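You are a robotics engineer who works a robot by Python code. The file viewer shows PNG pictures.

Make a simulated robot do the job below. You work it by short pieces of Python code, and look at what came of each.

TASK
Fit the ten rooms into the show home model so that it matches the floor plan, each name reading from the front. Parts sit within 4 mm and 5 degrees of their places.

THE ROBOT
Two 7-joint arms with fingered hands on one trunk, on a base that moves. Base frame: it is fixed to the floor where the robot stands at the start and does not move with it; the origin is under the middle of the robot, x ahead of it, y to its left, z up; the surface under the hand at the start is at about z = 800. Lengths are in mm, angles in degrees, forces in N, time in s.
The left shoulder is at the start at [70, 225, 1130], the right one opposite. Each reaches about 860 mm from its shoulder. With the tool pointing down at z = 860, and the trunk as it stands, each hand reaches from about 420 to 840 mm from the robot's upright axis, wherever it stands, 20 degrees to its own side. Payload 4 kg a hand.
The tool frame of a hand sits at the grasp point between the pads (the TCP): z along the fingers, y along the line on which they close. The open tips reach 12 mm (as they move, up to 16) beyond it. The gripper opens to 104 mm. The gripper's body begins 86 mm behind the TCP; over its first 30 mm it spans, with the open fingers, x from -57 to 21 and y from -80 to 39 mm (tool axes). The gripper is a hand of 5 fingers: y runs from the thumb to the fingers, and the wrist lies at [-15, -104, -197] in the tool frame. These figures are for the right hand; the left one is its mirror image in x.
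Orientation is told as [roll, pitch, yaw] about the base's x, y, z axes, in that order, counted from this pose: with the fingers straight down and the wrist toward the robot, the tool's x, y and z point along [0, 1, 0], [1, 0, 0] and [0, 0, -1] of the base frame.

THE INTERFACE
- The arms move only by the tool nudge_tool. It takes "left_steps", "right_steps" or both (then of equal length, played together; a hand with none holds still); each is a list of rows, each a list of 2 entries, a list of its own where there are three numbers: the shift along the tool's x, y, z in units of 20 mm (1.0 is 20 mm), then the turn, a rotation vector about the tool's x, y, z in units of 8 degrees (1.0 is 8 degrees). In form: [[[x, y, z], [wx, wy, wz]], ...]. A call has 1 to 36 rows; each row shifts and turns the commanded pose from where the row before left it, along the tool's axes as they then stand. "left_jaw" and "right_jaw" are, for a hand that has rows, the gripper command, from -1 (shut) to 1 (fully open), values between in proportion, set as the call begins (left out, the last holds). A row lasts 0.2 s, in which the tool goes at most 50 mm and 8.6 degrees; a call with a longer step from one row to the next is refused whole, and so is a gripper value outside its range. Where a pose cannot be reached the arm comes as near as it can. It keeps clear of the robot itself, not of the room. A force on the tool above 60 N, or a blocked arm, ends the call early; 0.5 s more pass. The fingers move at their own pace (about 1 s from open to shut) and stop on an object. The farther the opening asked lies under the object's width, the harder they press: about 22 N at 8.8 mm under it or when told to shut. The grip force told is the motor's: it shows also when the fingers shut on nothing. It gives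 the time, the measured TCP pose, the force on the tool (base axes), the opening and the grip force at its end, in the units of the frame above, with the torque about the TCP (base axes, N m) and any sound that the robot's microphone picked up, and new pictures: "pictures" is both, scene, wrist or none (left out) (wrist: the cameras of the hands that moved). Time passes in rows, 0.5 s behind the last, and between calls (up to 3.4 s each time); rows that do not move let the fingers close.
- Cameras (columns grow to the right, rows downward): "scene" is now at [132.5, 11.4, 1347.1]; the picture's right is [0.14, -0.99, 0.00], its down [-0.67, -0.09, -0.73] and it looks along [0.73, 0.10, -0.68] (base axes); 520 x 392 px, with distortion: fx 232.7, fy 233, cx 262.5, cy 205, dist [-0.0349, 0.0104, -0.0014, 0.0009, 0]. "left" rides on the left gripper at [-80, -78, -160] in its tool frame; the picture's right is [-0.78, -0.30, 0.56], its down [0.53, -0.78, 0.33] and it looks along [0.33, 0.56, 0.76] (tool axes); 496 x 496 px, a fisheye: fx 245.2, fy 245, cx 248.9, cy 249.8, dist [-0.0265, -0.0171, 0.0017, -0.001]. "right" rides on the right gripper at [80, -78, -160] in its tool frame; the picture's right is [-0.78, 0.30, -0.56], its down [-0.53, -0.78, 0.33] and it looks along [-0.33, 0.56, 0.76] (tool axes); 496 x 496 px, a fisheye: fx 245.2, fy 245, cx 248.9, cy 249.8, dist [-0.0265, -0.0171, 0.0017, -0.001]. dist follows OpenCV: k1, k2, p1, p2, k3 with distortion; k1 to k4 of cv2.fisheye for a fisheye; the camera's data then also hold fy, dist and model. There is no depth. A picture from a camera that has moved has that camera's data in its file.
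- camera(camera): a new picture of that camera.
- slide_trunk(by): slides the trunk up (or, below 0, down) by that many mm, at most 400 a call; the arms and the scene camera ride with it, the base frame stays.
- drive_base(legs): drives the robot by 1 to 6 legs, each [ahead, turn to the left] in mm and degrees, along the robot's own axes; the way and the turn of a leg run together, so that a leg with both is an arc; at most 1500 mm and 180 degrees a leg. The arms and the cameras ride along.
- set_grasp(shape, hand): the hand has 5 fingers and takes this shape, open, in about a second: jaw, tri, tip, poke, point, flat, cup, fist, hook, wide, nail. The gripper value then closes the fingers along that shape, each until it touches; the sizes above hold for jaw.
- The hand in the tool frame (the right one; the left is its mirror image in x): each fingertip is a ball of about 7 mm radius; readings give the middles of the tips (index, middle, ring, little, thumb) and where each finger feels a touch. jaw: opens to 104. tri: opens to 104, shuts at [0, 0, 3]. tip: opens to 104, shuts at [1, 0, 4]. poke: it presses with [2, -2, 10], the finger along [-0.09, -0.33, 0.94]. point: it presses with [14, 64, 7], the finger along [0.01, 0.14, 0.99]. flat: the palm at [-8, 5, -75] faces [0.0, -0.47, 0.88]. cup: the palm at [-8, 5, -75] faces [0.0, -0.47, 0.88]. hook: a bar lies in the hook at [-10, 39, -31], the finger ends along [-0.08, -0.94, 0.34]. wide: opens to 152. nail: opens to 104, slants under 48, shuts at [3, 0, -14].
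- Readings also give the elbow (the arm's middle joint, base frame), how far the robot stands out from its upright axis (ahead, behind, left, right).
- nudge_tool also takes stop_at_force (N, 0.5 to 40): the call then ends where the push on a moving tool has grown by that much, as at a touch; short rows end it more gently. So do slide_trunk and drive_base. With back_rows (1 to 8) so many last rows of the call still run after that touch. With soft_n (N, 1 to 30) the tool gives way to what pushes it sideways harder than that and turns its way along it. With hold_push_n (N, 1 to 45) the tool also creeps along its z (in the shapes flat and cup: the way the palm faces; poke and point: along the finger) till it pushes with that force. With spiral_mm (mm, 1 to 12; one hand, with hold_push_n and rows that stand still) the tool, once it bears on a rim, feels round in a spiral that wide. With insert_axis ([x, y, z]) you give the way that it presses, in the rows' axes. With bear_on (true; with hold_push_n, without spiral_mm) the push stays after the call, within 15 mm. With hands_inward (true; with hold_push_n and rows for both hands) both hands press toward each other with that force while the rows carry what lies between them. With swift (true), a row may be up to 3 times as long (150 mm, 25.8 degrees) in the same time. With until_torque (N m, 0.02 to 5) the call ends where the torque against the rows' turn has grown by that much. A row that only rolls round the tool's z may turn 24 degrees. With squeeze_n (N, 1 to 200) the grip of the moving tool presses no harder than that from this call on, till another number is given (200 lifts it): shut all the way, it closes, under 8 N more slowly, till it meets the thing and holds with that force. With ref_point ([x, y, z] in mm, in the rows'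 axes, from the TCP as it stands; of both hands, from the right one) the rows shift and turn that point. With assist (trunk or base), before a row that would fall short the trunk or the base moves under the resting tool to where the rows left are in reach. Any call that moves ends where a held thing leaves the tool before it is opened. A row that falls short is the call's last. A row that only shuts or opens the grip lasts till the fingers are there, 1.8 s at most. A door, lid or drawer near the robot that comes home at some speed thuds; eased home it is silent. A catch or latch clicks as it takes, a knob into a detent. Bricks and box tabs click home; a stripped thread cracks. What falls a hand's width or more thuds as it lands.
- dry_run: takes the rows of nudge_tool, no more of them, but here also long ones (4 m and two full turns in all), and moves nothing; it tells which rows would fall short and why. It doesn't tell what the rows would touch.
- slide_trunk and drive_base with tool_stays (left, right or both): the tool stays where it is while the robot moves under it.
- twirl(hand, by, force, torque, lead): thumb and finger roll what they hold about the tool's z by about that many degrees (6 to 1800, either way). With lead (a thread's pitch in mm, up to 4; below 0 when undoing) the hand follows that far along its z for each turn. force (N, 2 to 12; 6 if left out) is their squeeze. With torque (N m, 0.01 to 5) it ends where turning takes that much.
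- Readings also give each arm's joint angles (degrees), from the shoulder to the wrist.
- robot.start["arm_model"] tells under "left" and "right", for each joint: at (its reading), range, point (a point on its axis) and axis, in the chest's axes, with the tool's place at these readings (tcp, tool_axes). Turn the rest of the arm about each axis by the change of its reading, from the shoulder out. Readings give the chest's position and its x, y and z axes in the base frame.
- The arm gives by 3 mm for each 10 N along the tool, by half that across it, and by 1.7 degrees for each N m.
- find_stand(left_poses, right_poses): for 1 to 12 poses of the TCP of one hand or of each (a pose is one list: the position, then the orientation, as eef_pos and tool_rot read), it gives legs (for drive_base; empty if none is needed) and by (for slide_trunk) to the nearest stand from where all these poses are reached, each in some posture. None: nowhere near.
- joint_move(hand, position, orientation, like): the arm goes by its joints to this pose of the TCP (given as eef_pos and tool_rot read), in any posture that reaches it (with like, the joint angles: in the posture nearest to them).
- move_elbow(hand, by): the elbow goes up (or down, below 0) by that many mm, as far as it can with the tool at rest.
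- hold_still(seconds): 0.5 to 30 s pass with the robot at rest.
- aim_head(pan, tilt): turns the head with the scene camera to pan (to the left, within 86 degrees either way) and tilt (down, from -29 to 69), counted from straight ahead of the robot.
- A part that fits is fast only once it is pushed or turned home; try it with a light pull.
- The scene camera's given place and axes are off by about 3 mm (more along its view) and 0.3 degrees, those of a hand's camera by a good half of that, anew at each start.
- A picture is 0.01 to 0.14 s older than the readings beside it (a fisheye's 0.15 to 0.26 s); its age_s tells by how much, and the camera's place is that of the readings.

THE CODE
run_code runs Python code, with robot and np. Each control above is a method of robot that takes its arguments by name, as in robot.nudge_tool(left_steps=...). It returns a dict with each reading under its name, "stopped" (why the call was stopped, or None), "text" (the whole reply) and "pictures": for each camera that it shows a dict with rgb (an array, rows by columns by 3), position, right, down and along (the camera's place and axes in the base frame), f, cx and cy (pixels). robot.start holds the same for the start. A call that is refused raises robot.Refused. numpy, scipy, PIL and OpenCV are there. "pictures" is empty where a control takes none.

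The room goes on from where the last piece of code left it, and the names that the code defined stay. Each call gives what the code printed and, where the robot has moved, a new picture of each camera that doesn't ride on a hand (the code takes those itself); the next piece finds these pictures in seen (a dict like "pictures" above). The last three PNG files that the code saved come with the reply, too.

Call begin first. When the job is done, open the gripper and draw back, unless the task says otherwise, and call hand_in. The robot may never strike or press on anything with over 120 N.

Request:
begin()

```text
The code runs in /workdir/runs/start0.
t: 0.0
left_eef_pos: [532.3, 300.4, 1121.5]
left_tool_rot: [0.0, 0.1, 0.0]
left_ft_force: [-0.3, 0.7, 0.2]
left_moment: [0.03, 0.01, -0.02]
left_grip_width: 103.7
left_grasp_force: 0.1
left_shape: jaw
left_fingertips: [[-5.8, 57.9, 3.2], [10.7, 58.7, 3.8], [27.7, 60.1, -0.9], [43.5, 57.5, -18.2], [-0.1, -58.7, 2.2]]
left_joint angles: [74.1, 49.0, -29.9, 106.8, 62.0, -111.4, 34.8]
left_elbow: [290.1, 465.1, 1084.8]
right_eef_pos: [547.1, -168.0, 1110.9]
right_tool_rot: [0.0, 0.0, 0.0]
right_ft_force: [-0.4, -0.5, 0.5]
right_moment: [0.0, -0.01, -0.01]
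right_grip_width: 103.9
right_grasp_force: 0.1
right_shape: jaw
right_fingertips: [[6.0, 58.4, 3.0], [-11.5, 58.9, 3.9], [-29.0, 59.2, 0.1], [-43.2, 56.3, -18.8], [-0.1, -59.7, 1.8]]
right_joint angles: [91.4, 40.1, -58.6, 106.5, -114.1, 103.0, -123.8]
right_elbow: [332.4, -425.7, 1149.8]
trunk travel left (down, up): [-625.0, 315.0]
robot x, y, heading: [-0.9, 0.4, 0.1]
stands out: [624.0, 270.0, 549.0, 502.0]
chest position: [0.4, -1.4, 1130.2]
chest axes: [[1.0, 0.0, -0.0002], [0.0, 1.0, -0.0001], [0.0002, 0.0001, 1.0]]
head pan, tilt: [7.9, 42.8]
at 0 s; pictures: scene
```

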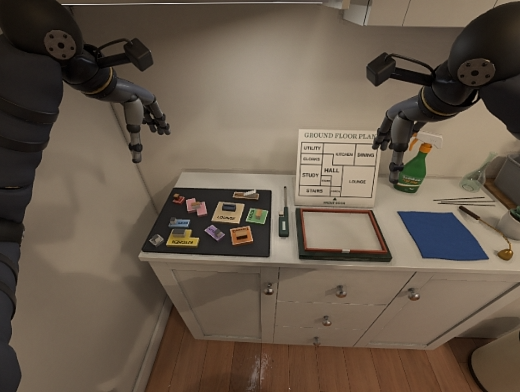

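```python
import json, os
print(robot.start.keys())
print(robot.start['arm_model'])
p=robot.start['pictures']['scene']
print({k:v for k,v in p.items() if k!='rgb'})
from PIL import Image
import cv2
im=Image.fromarray(p['rgb'])
im.crop((130,110,400,280)).resize((1620,1020),Image.LANCZOS).save('a.png')
print(os.listdir('.'))
```

```text
dict_keys(['stopped', 'text', 't', 'left_eef_pos', 'left_tool_rot', 'left_ft_force', 'left_moment', 'left_grip_width', 'left_grasp_force', 'left_shape', 'left_fingertips', 'left_joint angles', 'left_elbow', 'right_eef_pos', 'right_tool_rot', 'right_ft_force', 'right_moment', 'right_grip_width', 'right_grasp_force', 'right_shape', 'right_fingertips', 'right_joint angles', 'right_elbow', 'trunk travel left (down, up)', 'robot x, y, heading', 'stands out', 'chest position', 'chest axes', 'head pan, tilt', 'pictures', 'arm_model'])
{'left': {'at': [74.1, 48.95, -29.89, 106.78, 62.0, -111.41, 34.78], 'range': [[-66.0, 170.0], [-23.0, 147.0], [-147.0, 147.0], [2.0, 144.0], [-164.0, 164.0], [-115.0, 115.0], [-172.0, 172.0]], 'point': [[69.8, 154.9, 0.1], [69.8, 224.9, 0.1], [132.3, 299.6, -17.7], [290.2, 467.3, -44.6], [344.5, 427.1, 30.7], [426.9, 315.2, 189.2], [460.1, 315.2, 145.3]], 'axis': [[0.0, -1.0, -0.0001], [0.2737, 0.0, 0.9618], [-0.6316, -0.7542, 0.1797], [0.4924, -0.5693, -0.6584], [-0.391, 0.5311, -0.7517], [-0.4554, -0.8214, -0.3434], [-0.6019, -0.0001, 0.7986]], 'slides': [False, False, False, False, False, False, False], 'tcp': [531.4, 300.2, -8.0], 'tool_axes': [[-0.0001, 1.0, 0.0001], [1.0, 0.0001, 0.0001], [0.0001, 0.0001, -1.0]]}, 'right': {'at': [91.38, 40.09, -58.61, 106.54, -114.1, 103.05, -123.81], 'range': [[-66.0, 170.0], [-23.0, 147.0], [-147.0, 147.0], [2.0, 144.0], [-164.0, 164.0], [-115.0, 115.0], [-172.0, 172.0]],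 'point': [[69.8, -155.1, 0.1], [69.8, -225.1, 0.1], [145.5, -288.8, 1.9], [332.9, -424.5, 16.9], [380.1, -352.8, 70.5], [442.7, -182.2, 177.3], [475.8, -182.2, 133.4]], 'axis': [[0.0, -1.0, -0.0001], [0.0242, 0.0001, -0.9997], [0.7649, -0.6439, 0.0185], [-0.3559, -0.3985, 0.8453], [0.297, 0.8094, 0.5066], [-0.6635, 0.5565, -0.5], [0.6019, 0.0001, -0.7986]], 'slides': [False, False, False, False, False, False, False], 'tcp': [547.2, -167.2, -19.9], 'tool_axes': [[0.0, 1.0, 0.0001], [1.0, 0.0, 0.0001], [0.0001, 0.0001, -1.0]]}}
{'position': array([ 132.5,   11.4, 1347.1]), 'right': array([ 0.1369, -0.9906,  0.    ]), 'down': array([-0.6735, -0.0931, -0.7333]), 'along': array([ 0.7264,  0.1004, -0.6799]), 'f': 232.7, 'cx': 262.5, 'cy': 205.0, 'fy': 233.0, 'dist': array([-0.0349,  0.0104, -0.0014,  0.0009,  0.    ]), 'model': 'radial', 'age_s': 0.034}
['now.json', '.link', '.new', 'a.png', '.mark', '.shown', 'printed.txt', 'pics']
at 0 s; pictures: a.png
```

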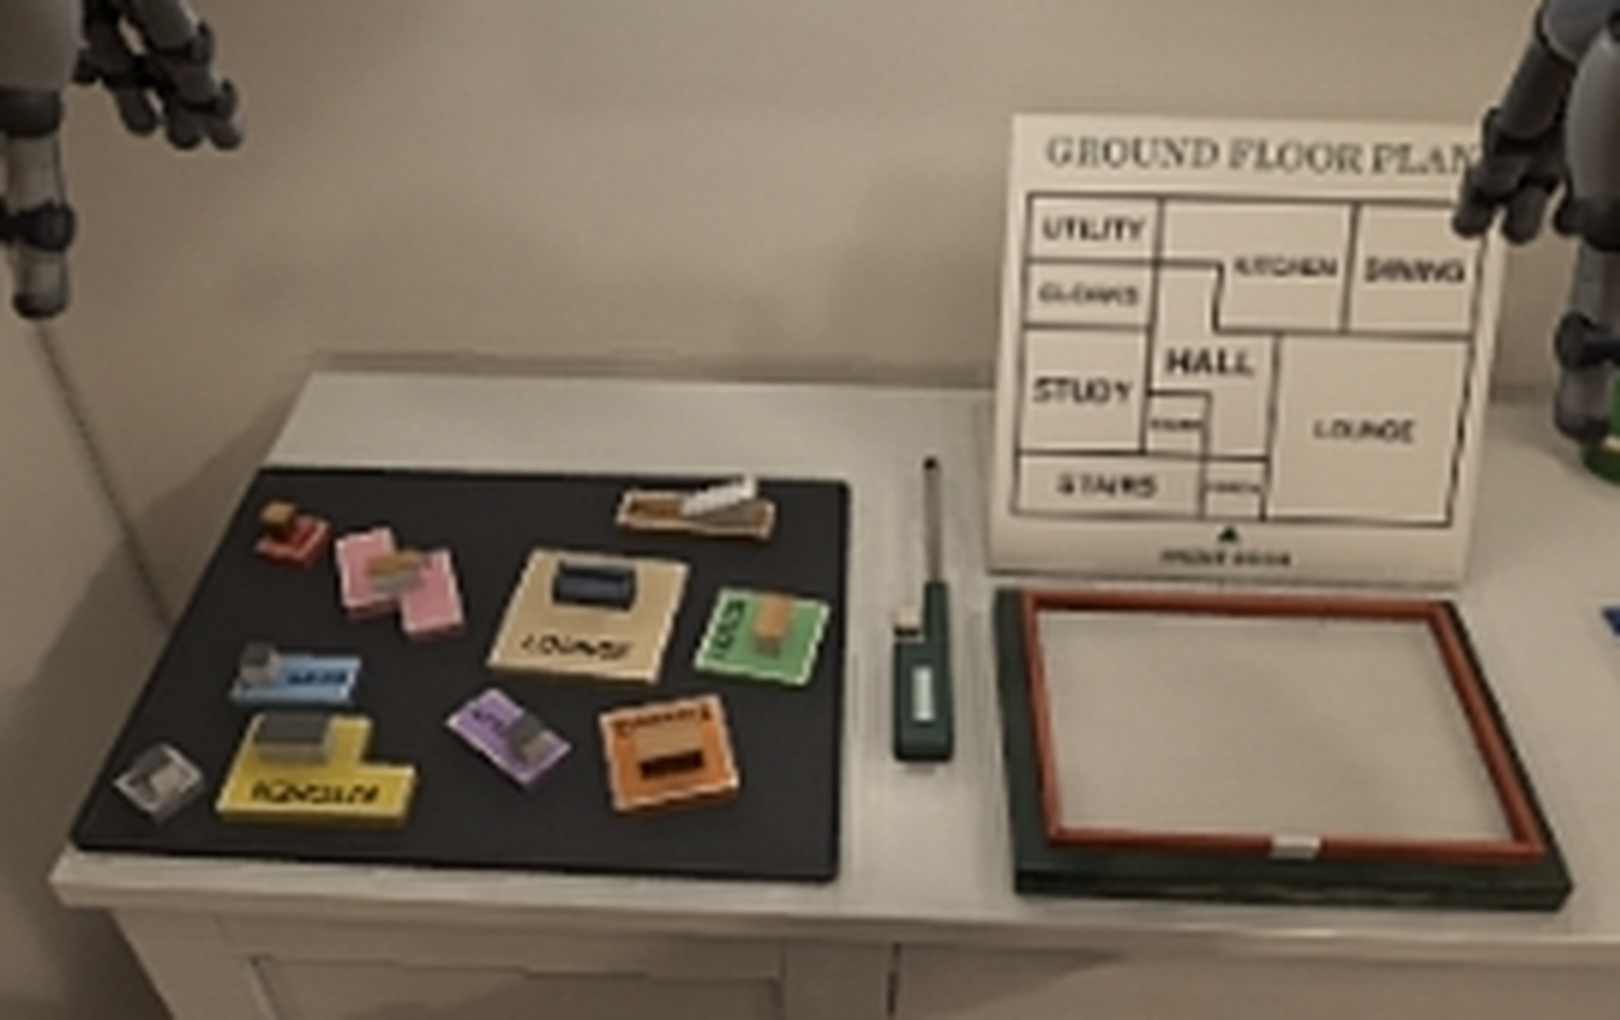

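```python
open('h.py','w').write('''
import numpy as np, cv2
from PIL import Image, ImageDraw
from scipy.spatial.transform import Rotation as Rot
R0=np.array([[0,1,0],[1,0,0],[0,0,-1.]]).T
def rpy2R(rpy): return Rot.from_euler('xyz',rpy,degrees=True).as_matrix()@R0
def R2rpy(R): return Rot.from_matrix(R@R0.T).as_euler('xyz',degrees=True)
def camR(p):
    M=np.array([p['right'],p['down'],p['along']],float).T
    u,s,vt=np.linalg.svd(M); return u@vt
def K(p): return np.array([[p['f'],0,p['cx']],[0,p.get('fy',p['f']),p['cy']],[0,0,1.]])
def proj(p,P):
    P=np.asarray(P,float); sh=P.shape[:-1]
    X=(P.reshape(-1,3)-p['position'])@camR(p)
    d=np.asarray(p['dist'],float)
    if len(d)==4:
        r=np.hypot(X[:,0],X[:,1]); th=np.arctan2(r,X[:,2])
        td=th*(1+d[0]*th**2+d[1]*th**4+d[2]*th**6+d[3]*th**8)
        s=td/np.maximum(r,1e-9); x=X[:,0]*s; y=X[:,1]*s
    else:
        a=X[:,0]/X[:,2]; b=X[:,1]/X[:,2]; r2=a*a+b*b
        k=1+d[0]*r2+d[1]*r2**2+d[4]*r2**3
        x=a*k+2*d[2]*a*b+d[3]*(r2+2*a*a); y=b*k+d[2]*(r2+2*b*b)+2*d[3]*a*b
    return np.stack([p['f']*x+p['cx'],p.get('fy',p['f'])*y+p['cy']],-1).reshape(sh+(2,))
def ray(p,uv):
    uv=np.asarray(uv,float).reshape(-1,2); d=np.asarray(p['dist'],float)
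    if len(d)==4:
        x=(uv[:,0]-p['cx'])/p['f']; y=(uv[:,1]-p['cy'])/p.get('fy',p['f']); td=np.hypot(x,y); th=td.copy()
        for _ in range(20): th=td/(1+d[0]*th**2+d[1]*th**4+d[2]*th**6+d[3]*th**8)
        s=np.sin(th)/np.maximum(td,1e-9); X=np.stack([x*s,y*s,np.cos(th)],-1)
    else:
        n=cv2.undistortPoints(uv.reshape(-1,1,2),K(p),d).reshape(-1,2); X=np.c_[n,np.ones(len(n))]
        X/=np.linalg.norm(X,axis=1)[:,None]
    return X@camR(p).T
def onz(p,uv,z):
    r=ray(p,uv); t=(z-p['position'][2])/r[:,2]; return p['position']+r*t[:,None]
def tri(obs):
    A=np.zeros((3,3));b=np.zeros(3)
    for p,uv in obs:
        r=ray(p,uv)[0]; M=np.eye(3)-np.outer(r,r); A+=M; b+=M@p['position']
    X=np.linalg.solve(A,b)
    return X,[np.round(proj(p,X)-uv,2) for p,uv in obs]
def ortho(p,x0,x1,y0,y1,z,s=4,grid=0):
    # up = +x, left = +y ; pixel (c,r) -> y=y1-c/s , x=x1-r/s
    ys=y1-np.arange(int((y1-y0)*s))/s; xs=x1-np.arange(int((x1-x0)*s))/s
    Y,X=np.meshgrid(ys,xs); uv=proj(p,np.stack([X,Y,np.full_like(X,z)],-1)).astype(np.float32)
    im=cv2.remap(p['rgb'],uv[...,0],uv[...,1],cv2.INTER_CUBIC)
    if grid:
        im=im.copy()
        for x in np.arange(np.ceil(x0/grid)*grid,x1,grid):
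            r=int(round((x1-x)*s)); cv2.line(im,(0,r),(12,r),(0,255,255),1); cv2.putText(im,str(int(x)),(14,r+4),0,0.4,(0,255,255),1)
            for y in np.arange(np.ceil(y0/grid)*grid,y1,grid):
                c=int(round((y1-y)*s)); cv2.drawMarker(im,(c,r),(0,255,255),0,5,1)
        for y in np.arange(np.ceil(y0/grid)*grid,y1,grid):
            c=int(round((y1-y)*s)); cv2.line(im,(c,0),(c,12),(0,255,255),1); cv2.putText(im,str(int(y)),(c-12,24),0,0.4,(0,255,255),1)
    return im
def save(im,n='a.png',k=1):
    im=Image.fromarray(np.ascontiguousarray(im))
    if k!=1: im=im.resize((int(im.width*k),int(im.height*k)),Image.LANCZOS)
    im.save(n)
''')
exec(open('h.py').read())
p=robot.start['pictures']['scene']
print(onz(p,[[142,251],[269,256],[271,190],[174,187],[299,258],[391,261],[372,209],[296,208],[138,258]],800).round())
l=robot.camera(camera='left'); r=robot.camera(camera='right')
print(l['text'])
save(l['pictures']['left']['rgb'],'l.png',2); save(r['pictures']['right']['rgb'],'r.png',2)
print({k:v for k,v in l['pictures']['left'].items() if k!='rgb'})
save(ortho(p,400,900,-300,550,800,2,50),'a.png')
```

```text
[[ 477.  409.  800.]
 [ 511.   45.  800.]
 [ 802.   72.  800.]
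 [ 770.  439.  800.]
 [ 516.  -38.  800.]
 [ 540. -291.  800.]
 [ 748. -281.  800.]
 [ 718.  -23.  800.]
 [ 453.  408.  800.]]
taken
{'position': array([ 454.5,  221.2, 1281.7]), 'right': array([-0.2956, -0.776 , -0.5572]), 'down': array([-0.7765,  0.5349, -0.333 ]), 'along': array([ 0.5565,  0.3342, -0.7607]), 'f': 245.2, 'cx': 248.9, 'cy': 249.8, 'fy': 245.0, 'dist': array([-0.0265, -0.0171,  0.0017, -0.001 ]), 'model': 'fisheye', 'age_s': 0.166}
at 0 s; pictures: l.png, r.png, a.png
```

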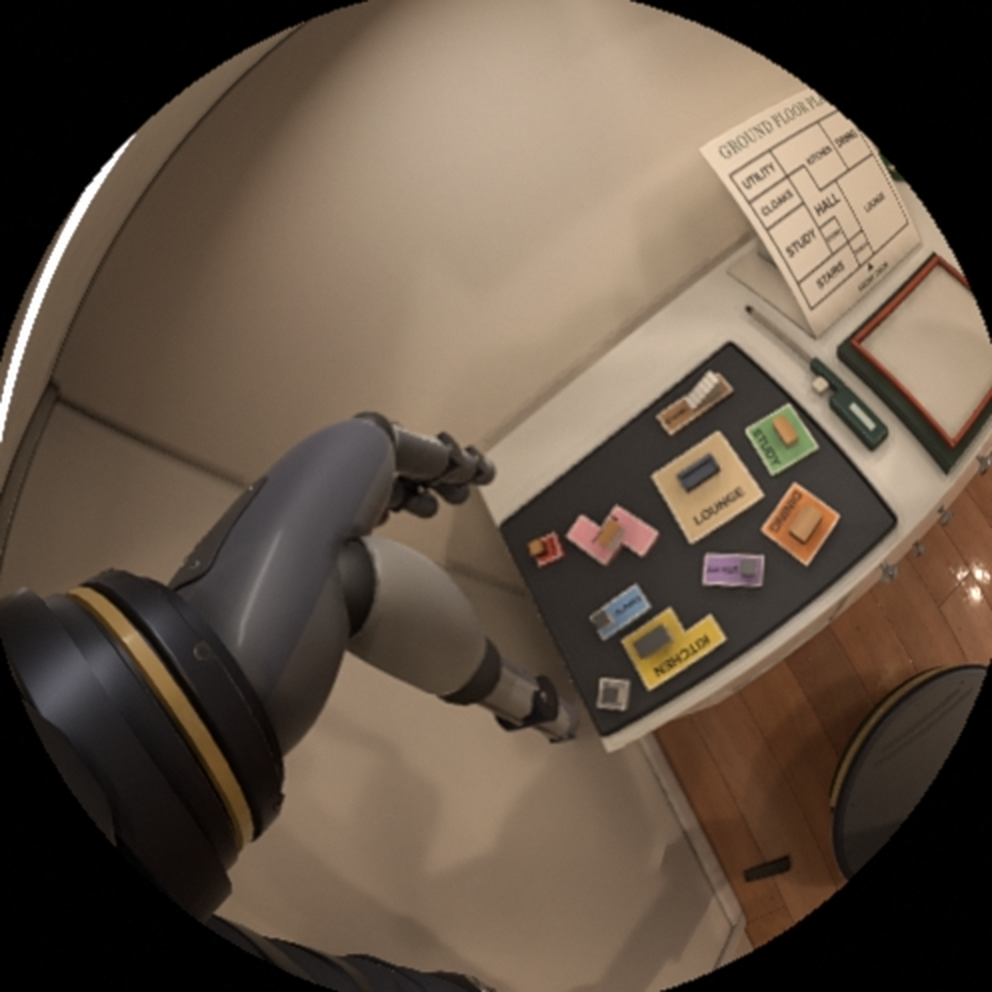

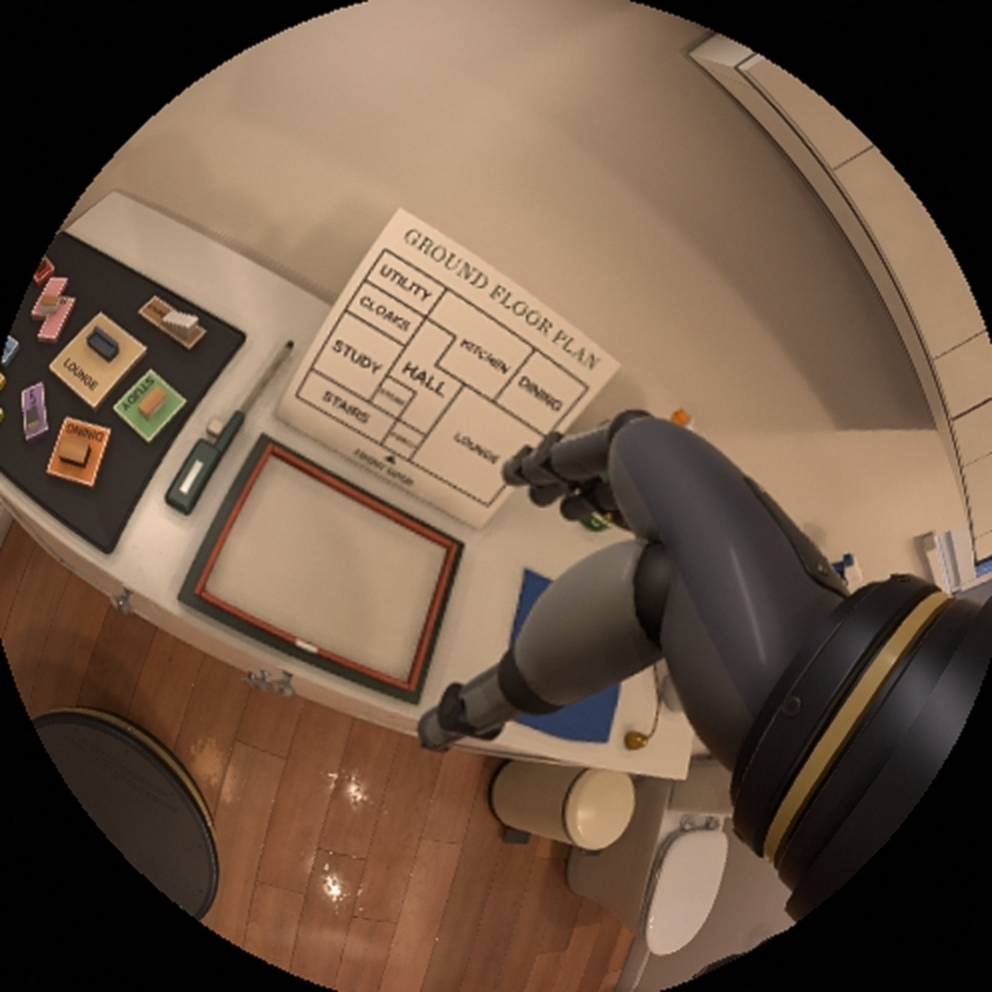

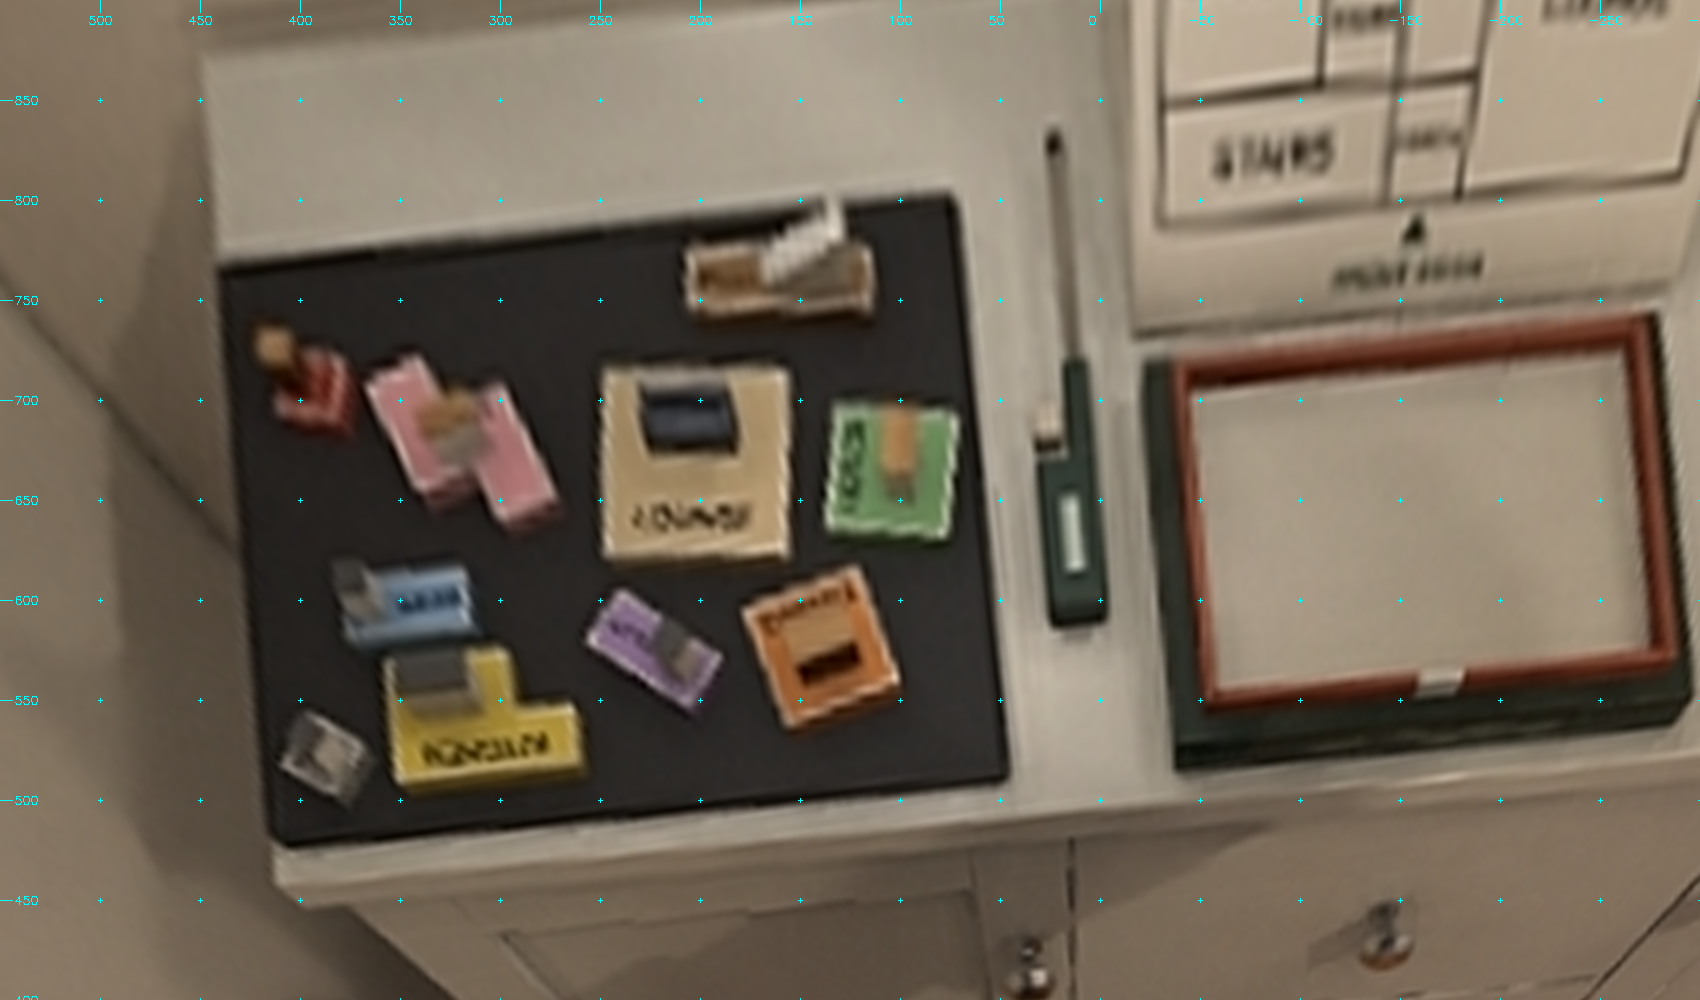

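```python
open('k.py','w').write('''
from scipy.optimize import least_squares
AM=robot.start['arm_model']
def rotm(a,t):
    x,y,z=a; c=np.cos(t); s=np.sin(t); C=1-c
    return np.array([[c+x*x*C,x*y*C-z*s,x*z*C+y*s],[y*x*C+z*s,c+y*y*C,y*z*C-x*s],[z*x*C-y*s,z*y*C+x*s,c+z*z*C]])
AMn={h:dict(at=np.array(m['at']),ax=np.array(m['axis'])/np.linalg.norm(m['axis'],axis=1)[:,None],pt=np.array(m['point']),tcp=np.array(m['tcp']),R=np.array(m['tool_axes']).T,rng=np.array(m['range'])) for h,m in AM.items()}
def fk(h,q,full=False):
    m=AMn[h]; R=np.eye(3); t=np.zeros(3); pts=[];axs=[]
    for i in range(7):
        pts.append(R@m['pt'][i]+t); axs.append(R@m['ax'][i])
        Ri=rotm(m['ax'][i],np.radians(q[i]-m['at'][i])); t=R@(m['pt'][i]-Ri@m['pt'][i])+t; R=R@Ri
    P=R@m['tcp']+t
    if full: return P,R@m['R'],np.array(pts),np.array(axs)
    return P,R@m['R']
def ik(h,P,R,q0,chest=np.array([0,0,1130.]),marg=3,it=60):
    m=AMn[h]; q=np.array(q0,float); lo=m['rng'][:,0]+marg; hi=m['rng'][:,1]-marg; q=np.clip(q,lo,hi)
    for k in range(it):
        p,r,pts,axs=fk(h,q,True)
        e=np.r_[P-chest-p,200*Rot.from_matrix(R@r.T).as_rotvec()]
        if np.linalg.norm(e)<0.3: return q,True
        J=np.vstack([np.cross(axs,p-pts).T,200*axs.T])
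        act=np.ones(7,bool)
        for _ in range(3):
            Ja=J*act; dq=np.degrees(Ja.T@np.linalg.solve(Ja@Ja.T+25*np.eye(6),e))
            bad=((q<=lo+1e-6)&(dq<0))|((q>=hi-1e-6)&(dq>0))
            if not bad.any(): break
            act&=~bad
        mx=np.abs(dq).max()
        if mx>15: dq*=15/mx
        q=np.clip(q+dq,lo,hi)
    return q,False
''')
exec(open('k.py').read())
def yawrange(h,P,chest=np.array([0,0,1130.]),q0=None):
    q0=AMn[h]['at'] if q0 is None else q0
    out=[]
    y0=-30 if h=='left' else 30
    q1,ok=ik(h,np.array(P,float),rpy2R([0,0,y0]),q0,chest)
    if not ok: return None
    for s in (-1,1):
        q=q1; y=y0
        while abs(y)<300:
            q2,ok=ik(h,np.array(P,float),rpy2R([0,0,y+s*5]),q,chest)
            if not ok or np.abs(q2-q).max()>30: break
            q=q2;y+=s*5
        out.append(y)
    return out
for ch in ([0,0,1130],[100,0,1130],[100,0,1230],[100,0,1030]):
  print('chest',ch)
  for h in ('left','right'):
    print(h,[(P,yawrange(h,P+[830],np.array(ch,float))) for P in ([520,380],[700,390],[550,310],[670,200],[760,150],[580,130],[690,-60],[570,-70],[700,-240],[600,-230])])
```

```text
chest [0, 0, 1130]
left [([520, 380], [-185, 135]), ([700, 390], [-50, 95]), ([550, 310], [-190, 130]), ([670, 200], [-95, 105]), ([760, 150], [-45, 50]), ([580, 130], [-195, 135]), ([690, -60], [-70, 35]), ([570, -70], [-135, 75]), ([700, -240], None), ([600, -230], [-70, -20])]
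right [([520, 380], None), ([700, 390], None), ([550, 310], None), ([670, 200], None), ([760, 150], None), ([580, 130], [-40, 55]), ([690, -60], [-70, 35]), ([570, -70], [-300, 50]), ([700, -240], None), ([600, -230], [-170, 30])]
chest [100, 0, 1130]
left [([520, 380], [-205, 115]), ([700, 390], [-105, 155]), ([550, 310], [-215, 105]), ([670, 200], [-200, 120]), ([760, 150], [-105, 105]), ([580, 130], [-235, 90]), ([690, -60], [-125, 70]), ([570, -70], [-235, 85]), ([700, -240], [-65, -30]), ([600, -230], [-115, 0])]
right [([520, 380], None), ([700, 390], None), ([550, 310], None), ([670, 200], [-5, 55]), ([760, 150], [-5, 40]), ([580, 130], [-55, 70]), ([690, -60], [-130, 50]), ([570, -70], [-285, 60]), ([700, -240], [-170, 30]), ([600, -230], [-300, 40])]
chest [100, 0, 1230]
left [([520, 380], [-205, 155]), ([700, 390], [-90, 140]), ([550, 310], [-215, 120]), ([670, 200], [-180, 115]), ([760, 150], [-90, 90]), ([580, 130], [-230, 85]), ([690, -60], [-110, 60]), ([570, -70], [-195, 50]), ([700, -240], None), ([600, -230], [-105, -5])]
right [([520, 380], None), ([700, 390], None), ([550, 310], None), ([670, 200], [5, 55]), ([760, 150], [10, 35]), ([580, 130], [-50, 75]), ([690, -60], [-110, 50]), ([570, -70], [-300, 70]), ([700, -240], [-140, 30]), ([600, -230], [-300, 40])]
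chest [100, 0, 1030]
left [([520, 380], [-205, 120]), ([700, 390], [-115, 155]), ([550, 310], [-215, 115]), ([670, 200], [-195, 135]), ([760, 150], [-110, 110]), ([580, 130], [-230, 115]), ([690, -60], [-130, 75]), ([570, -70], [-230, 95]), ([700, -240], [-70, -25]), ([600, -230], [-120, 0])]
right [([520, 380], None), ([700, 390], None), ([550, 310], None), ([670, 200], [-10, 55]), ([760, 150], [-10, 40]), ([580, 130], [-55, 70]), ([690, -60], [-125, 45]), ([570, -70], [-295, 60]), ([700, -240], [-155, 30]), ([600, -230], [-300, 35])]
at 0 s; pictures: none, as the robot has not moved
```

```python
open('m.py','w').write('''
import pickle
def upd(r):
    global S
    S=r; return r
def pose(h='left'): return np.array(S[h+'_eef_pos'],float),rpy2R(S[h+'_tool_rot'])
def rows_to(P0,Ra,P1,Rb,step=40,astep=8,rv=None,n=None):
    P0=np.array(P0,float);P1=np.array(P1,float)
    if rv is None: rv=Rot.from_matrix(Rb@Ra.T).as_rotvec()
    if n is None: n=int(max(1,np.ceil(np.linalg.norm(P1-P0)/step),np.ceil(np.degrees(np.linalg.norm(rv))/astep)))
    rows=[];R=Ra.copy(); dR=Rot.from_rotvec(rv/n).as_matrix()
    for i in range(n):
        rows.append([(R.T@(P1-P0)/n/20).tolist(),(np.degrees(R.T@rv/n)/8).tolist()]); R=dR@R
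    return rows
Z=[[0,0,0],[0,0,0]]
def brief(h='left'):
    r=S
    print('t',r['t'],h,r[h+'_eef_pos'],r[h+'_tool_rot'],'F',r[h+'_ft_force'],'w',r[h+'_grip_width'],'g',r[h+'_grasp_force'],'q',np.round(r[h+'_joint angles']).astype(int).tolist(),'STOP:%s'%r['stopped'] if r['stopped'] else '', '|',r['text'].split(chr(10))[0][:200] if not r['text'].startswith('t:') else '')
    for k in r:
        if 'sound' in k or 'hear' in k: print('   ',k,r[k])
def go(P,rpy=None,h='left',step=40,astep=8,dyaw=None,jaw=None,tail=0,quiet=False,**kw):
    P0,Ra=pose(h); Rb=Ra if rpy is None else rpy2R(rpy)
    rv=None
    if dyaw is not None:
        rv=np.radians([0,0,dyaw])
    rows=rows_to(P0,Ra,P,Rb,step,astep,rv)+[Z]*tail
    while rows:
        a=dict(kw); a[h+'_steps']=rows[:36]; rows=rows[36:]
        if jaw is not None: a[h+'_jaw']=jaw
        upd(robot.nudge_tool(**a))
        if S['stopped']: break
    if not quiet: brief(h)
    return S
PICS=globals().get('PICS',[])
def snap(c='left',tag=''):
    r=robot.camera(camera=c); p=r['pictures'][c]; p['tag']=tag; p['cam']=c
    if c!='scene': p['tcp']=pose(c)
    PICS.append(p); return p
''')
exec(open('m.py').read())
S=robot.start
upd(robot.set_grasp(shape='tip',hand='left')); print(S['text'])
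go([660,290,950],[0,0,0],tail=2)
print(S['text'])
p=snap(); save(p['rgb'],'l.png',2)
save(ortho(p,460,820,30,450,810,3,50),'a.png')
```

```text
t: 0.9
left_eef_pos: [532.1, 300.5, 1121.6]
left_tool_rot: [0.0, 0.1, 0.0]
left_ft_force: [0.0, 0.0, 0.5]
left_moment: [0.03, -0.03, -0.03]
left_grip_width: 103.6
left_grasp_force: 0.1
left_shape: tip
left_fingertips: [[-0.9, 57.5, 3.2], [8.9, -4.2, -41.3], [25.0, -8.0, -50.4], [35.2, -10.0, -55.5], [-0.1, -58.7, 2.2]]
left_joint angles: [74.1, 49.0, -29.9, 106.8, 62.0, -111.4, 34.8]
left_elbow: [290.1, 465.1, 1084.8]
right_eef_pos: [547.1, -168.0, 1110.9]
right_tool_rot: [0.0, 0.0, 0.0]
right_ft_force: [1.3, 0.5, 0.1]
right_moment: [-0.01, -0.02, 0.0]
right_grip_width: 103.9
right_grasp_force: 0.1
right_shape: jaw
right_fingertips: [[6.0, 58.4, 3.0], [-11.5, 58.9, 3.9], [-29.0, 59.2, 0.1], [-43.2, 56.3, -18.8], [-0.1, -59.7, 1.8]]
right_joint angles: [91.4, 40.1, -58.6, 106.5, -114.1, 103.0, -123.8]
right_elbow: [332.4, -425.7, 1149.8]
trunk travel left (down, up): [-625.0, 315.0]
robot x, y, heading: [-0.9, 0.4, 0.1]
stands out: [624.0, 270.0, 549.0, 502.0]
chest position: [0.4, -1.5, 1130.2]
chest axes: [[1.0, 0.0, -0.0001], [0.0, 1.0, 0.0], [0.0001, 0.0, 1.0]]
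head pan, tilt: [7.9, 42.8]
t 3.0 left [658.8, 289.1, 949.3] [0.0, 0.1, 0.0] F [0.6, -0.5, 0.3] w 104.2 g 0.1 q [63, 43, -45, 87, 49, -81, 29]  | 
t: 3.0
left_eef_pos: [658.8, 289.1, 949.3]
left_tool_rot: [0.0, 0.1, 0.0]
left_ft_force: [0.6, -0.5, 0.3]
left_mean force: [0.28, 0.25, 0.05]
left_moment: [-0.03, 0.0, 0.02]
left_grip_width: 104.2
left_grasp_force: 0.1
left_shape: tip
left_fingertips: [[0.5, 58.0, 2.2], [9.1, -4.3, -46.5], [24.8, -7.0, -54.8], [35.8, -7.4, -61.9], [-1.0, -59.9, 2.1]]
left_joint angles: [63.0, 43.0, -44.9, 87.2, 48.8, -81.2, 29.2]
left_elbow: [298.9, 439.2, 1031.0]
right_eef_pos: [547.4, -167.9, 1110.7]
right_tool_rot: [0.0, 0.0, 0.0]
right_ft_force: [0.4, -0.8, -1.5]
right_mean force: [0.19, -0.03, 0.0]
right_moment: [0.0, 0.03, 0.02]
right_grip_width: 103.9
right_grasp_force: 0.1
right_shape: jaw
right_fingertips: [[6.0, 58.4, 3.0], [-11.5, 58.9, 3.9], [-29.0, 59.2, 0.1], [-43.2, 56.3, -18.8], [-0.1, -59.7, 1.8]]
right_joint angles: [91.1, 40.2, -58.7, 106.7, -114.2, 102.9, -123.7]
right_elbow: [334.1, -425.2, 1147.5]
left joints allow a turn about the tool's z of: [90.0, -120.0]
trunk travel left (down, up): [-625.0, 315.0]
robot x, y, heading: [-0.9, 0.4, 0.1]
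stands out: [727.0, 270.0, 520.0, 502.0]
chest position: [0.8, -0.1, 1132.9]
chest axes: [[1.0, 0.0, -0.0005], [0.0, 1.0, -0.0001], [0.0005, 0.0001, 1.0]]
head pan, tilt: [7.9, 42.8]
at 3 s; pictures: scene, l.png, a.png
```

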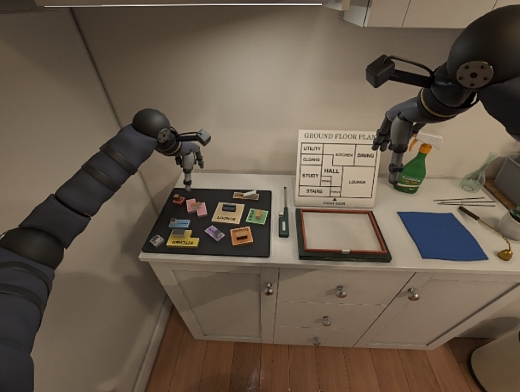

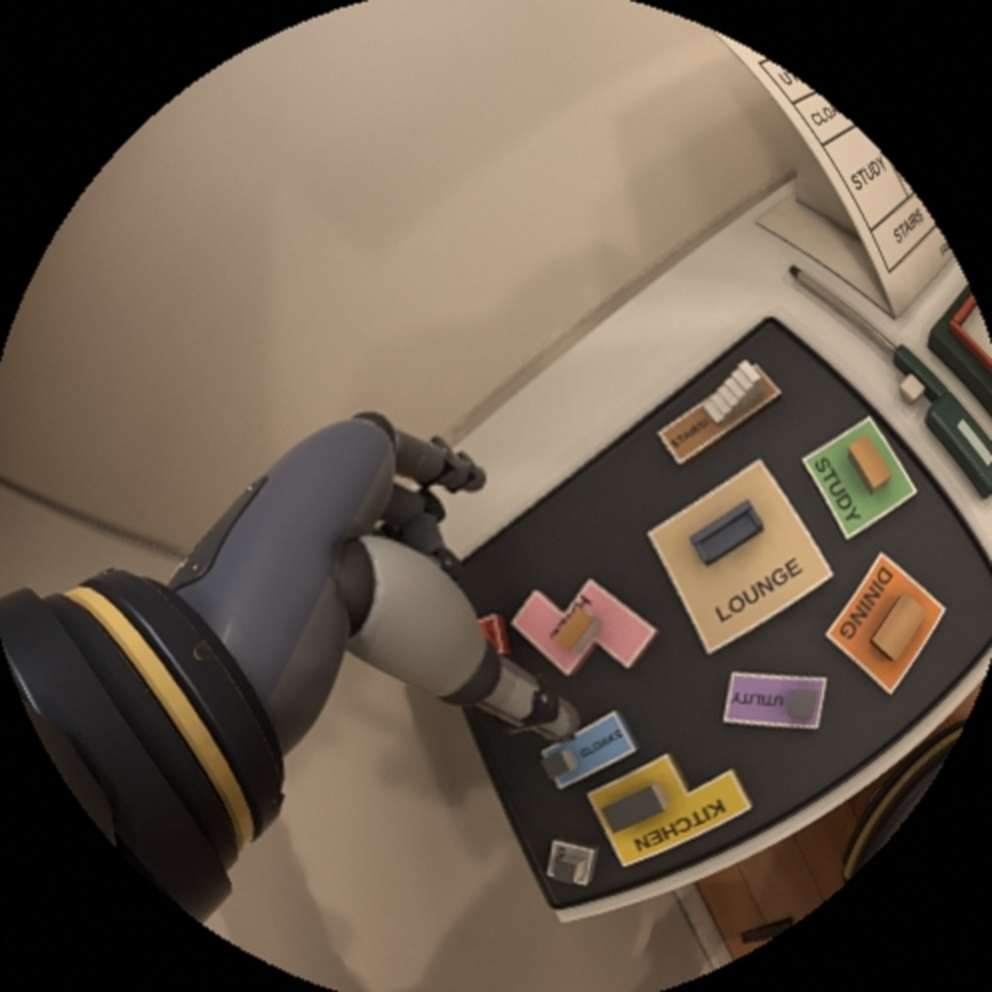

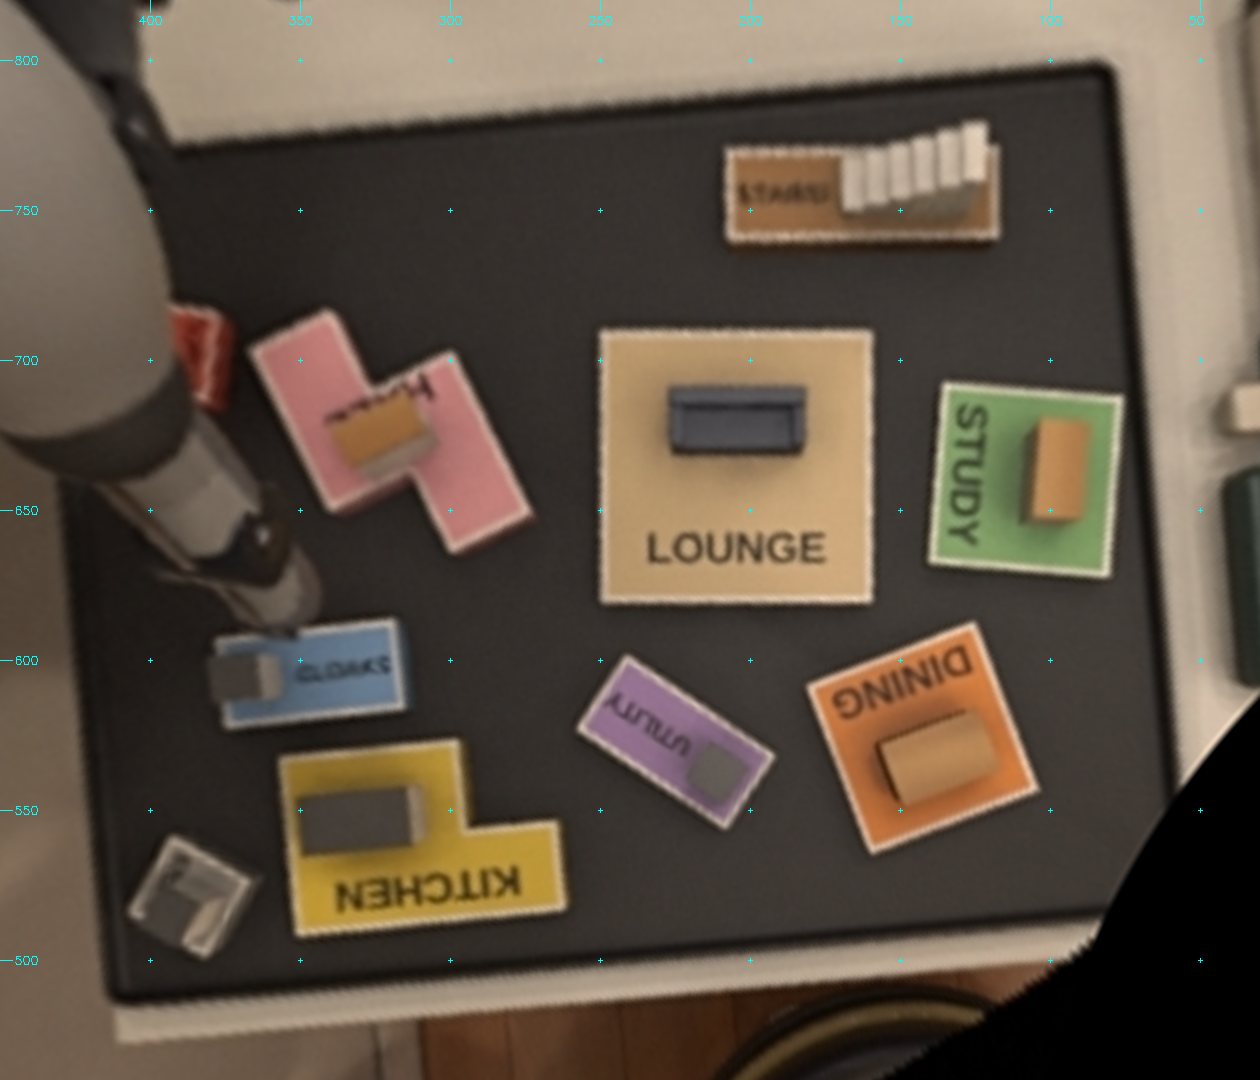

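```python
p=robot.start['pictures']['scene']
print('left wall foot',onz(p,[[143,390],[165,325],[172,305]],0).round())
l0=l['pictures']['left']
print(onz(l0,[[372,462],[335,385],[325,366]],0).round())
print('counter back',onz(p,[[181,172],[290,175],[420,178]],800).round())
views=[([730,300,890],0),([720,400,890],0),([620,400,890],0),([620,260,890],0),([720,200,890],0)]
for P,y in views:
    go(P,[0,0,y],tail=2); print(S['left_elbow'],S['stands out']); snap()
ims=[ortho(p,460,820,30,450,810,2,50) for p in PICS[-4:]]
save(np.vstack([np.hstack(ims[:2]),np.hstack(ims[2:])]),'a.png')
```

```text
left wall foot [[242. 588.   0.]
 [531. 611.   0.]
 [644. 619.   0.]]
[[-190.  559.    0.]
 [ 370.  603.    0.]
 [ 492.  614.    0.]]
counter back [[ 868.  451.  800.]
 [ 907.    7.  800.]
 [ 960. -511.  800.]]
t 4.2 left [728.8, 299.0, 891.1] [0.0, 0.0, -0.1] F [0.0, 0.4, 0.2] w 104.2 g 0.2 q [65, 33, -47, 64, 46, -69, 19]  | 
[333.3, 394.4, 1021.6] [798.0, 270.0, 472.0, 502.0]
t 5.4 left [721.7, 401.1, 889.1] [-0.1, -0.3, -0.2] F [0.7, 1.2, 0.6] w 104.2 g 0.0 q [64, 40, -42, 57, 53, -65, 5]  | 
[310.6, 428.7, 1029.1] [789.0, 270.0, 505.0, 503.0]
t 6.6 left [619.7, 400.2, 890.5] [0.2, 0.1, 0.4] F [0.8, 0.5, -0.4] w 104.2 g 0.1 q [50, 58, -40, 89, 56, -69, 21]  | 
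[221.9, 496.4, 1022.7] [688.0, 270.0, 572.0, 502.0]
t 8.0 left [619.7, 260.4, 890.6] [-0.1, -0.1, 0.0] F [0.7, 0.9, -0.1] w 104.2 g 0.0 q [53, 45, -45, 98, 43, -80, 37]  | 
[274.0, 447.0, 997.6] [687.0, 270.0, 529.0, 501.0]
t 9.4 left [719.9, 199.6, 890.5] [-0.1, 0.0, 0.0] F [0.2, 0.7, -0.5] w 104.2 g 0.1 q [65, 26, -50, 70, 39, -74, 31]  | 
[350.2, 354.9, 1013.2] [788.0, 270.0, 436.0, 502.0]
at 9 s; pictures: scene, a.png
```

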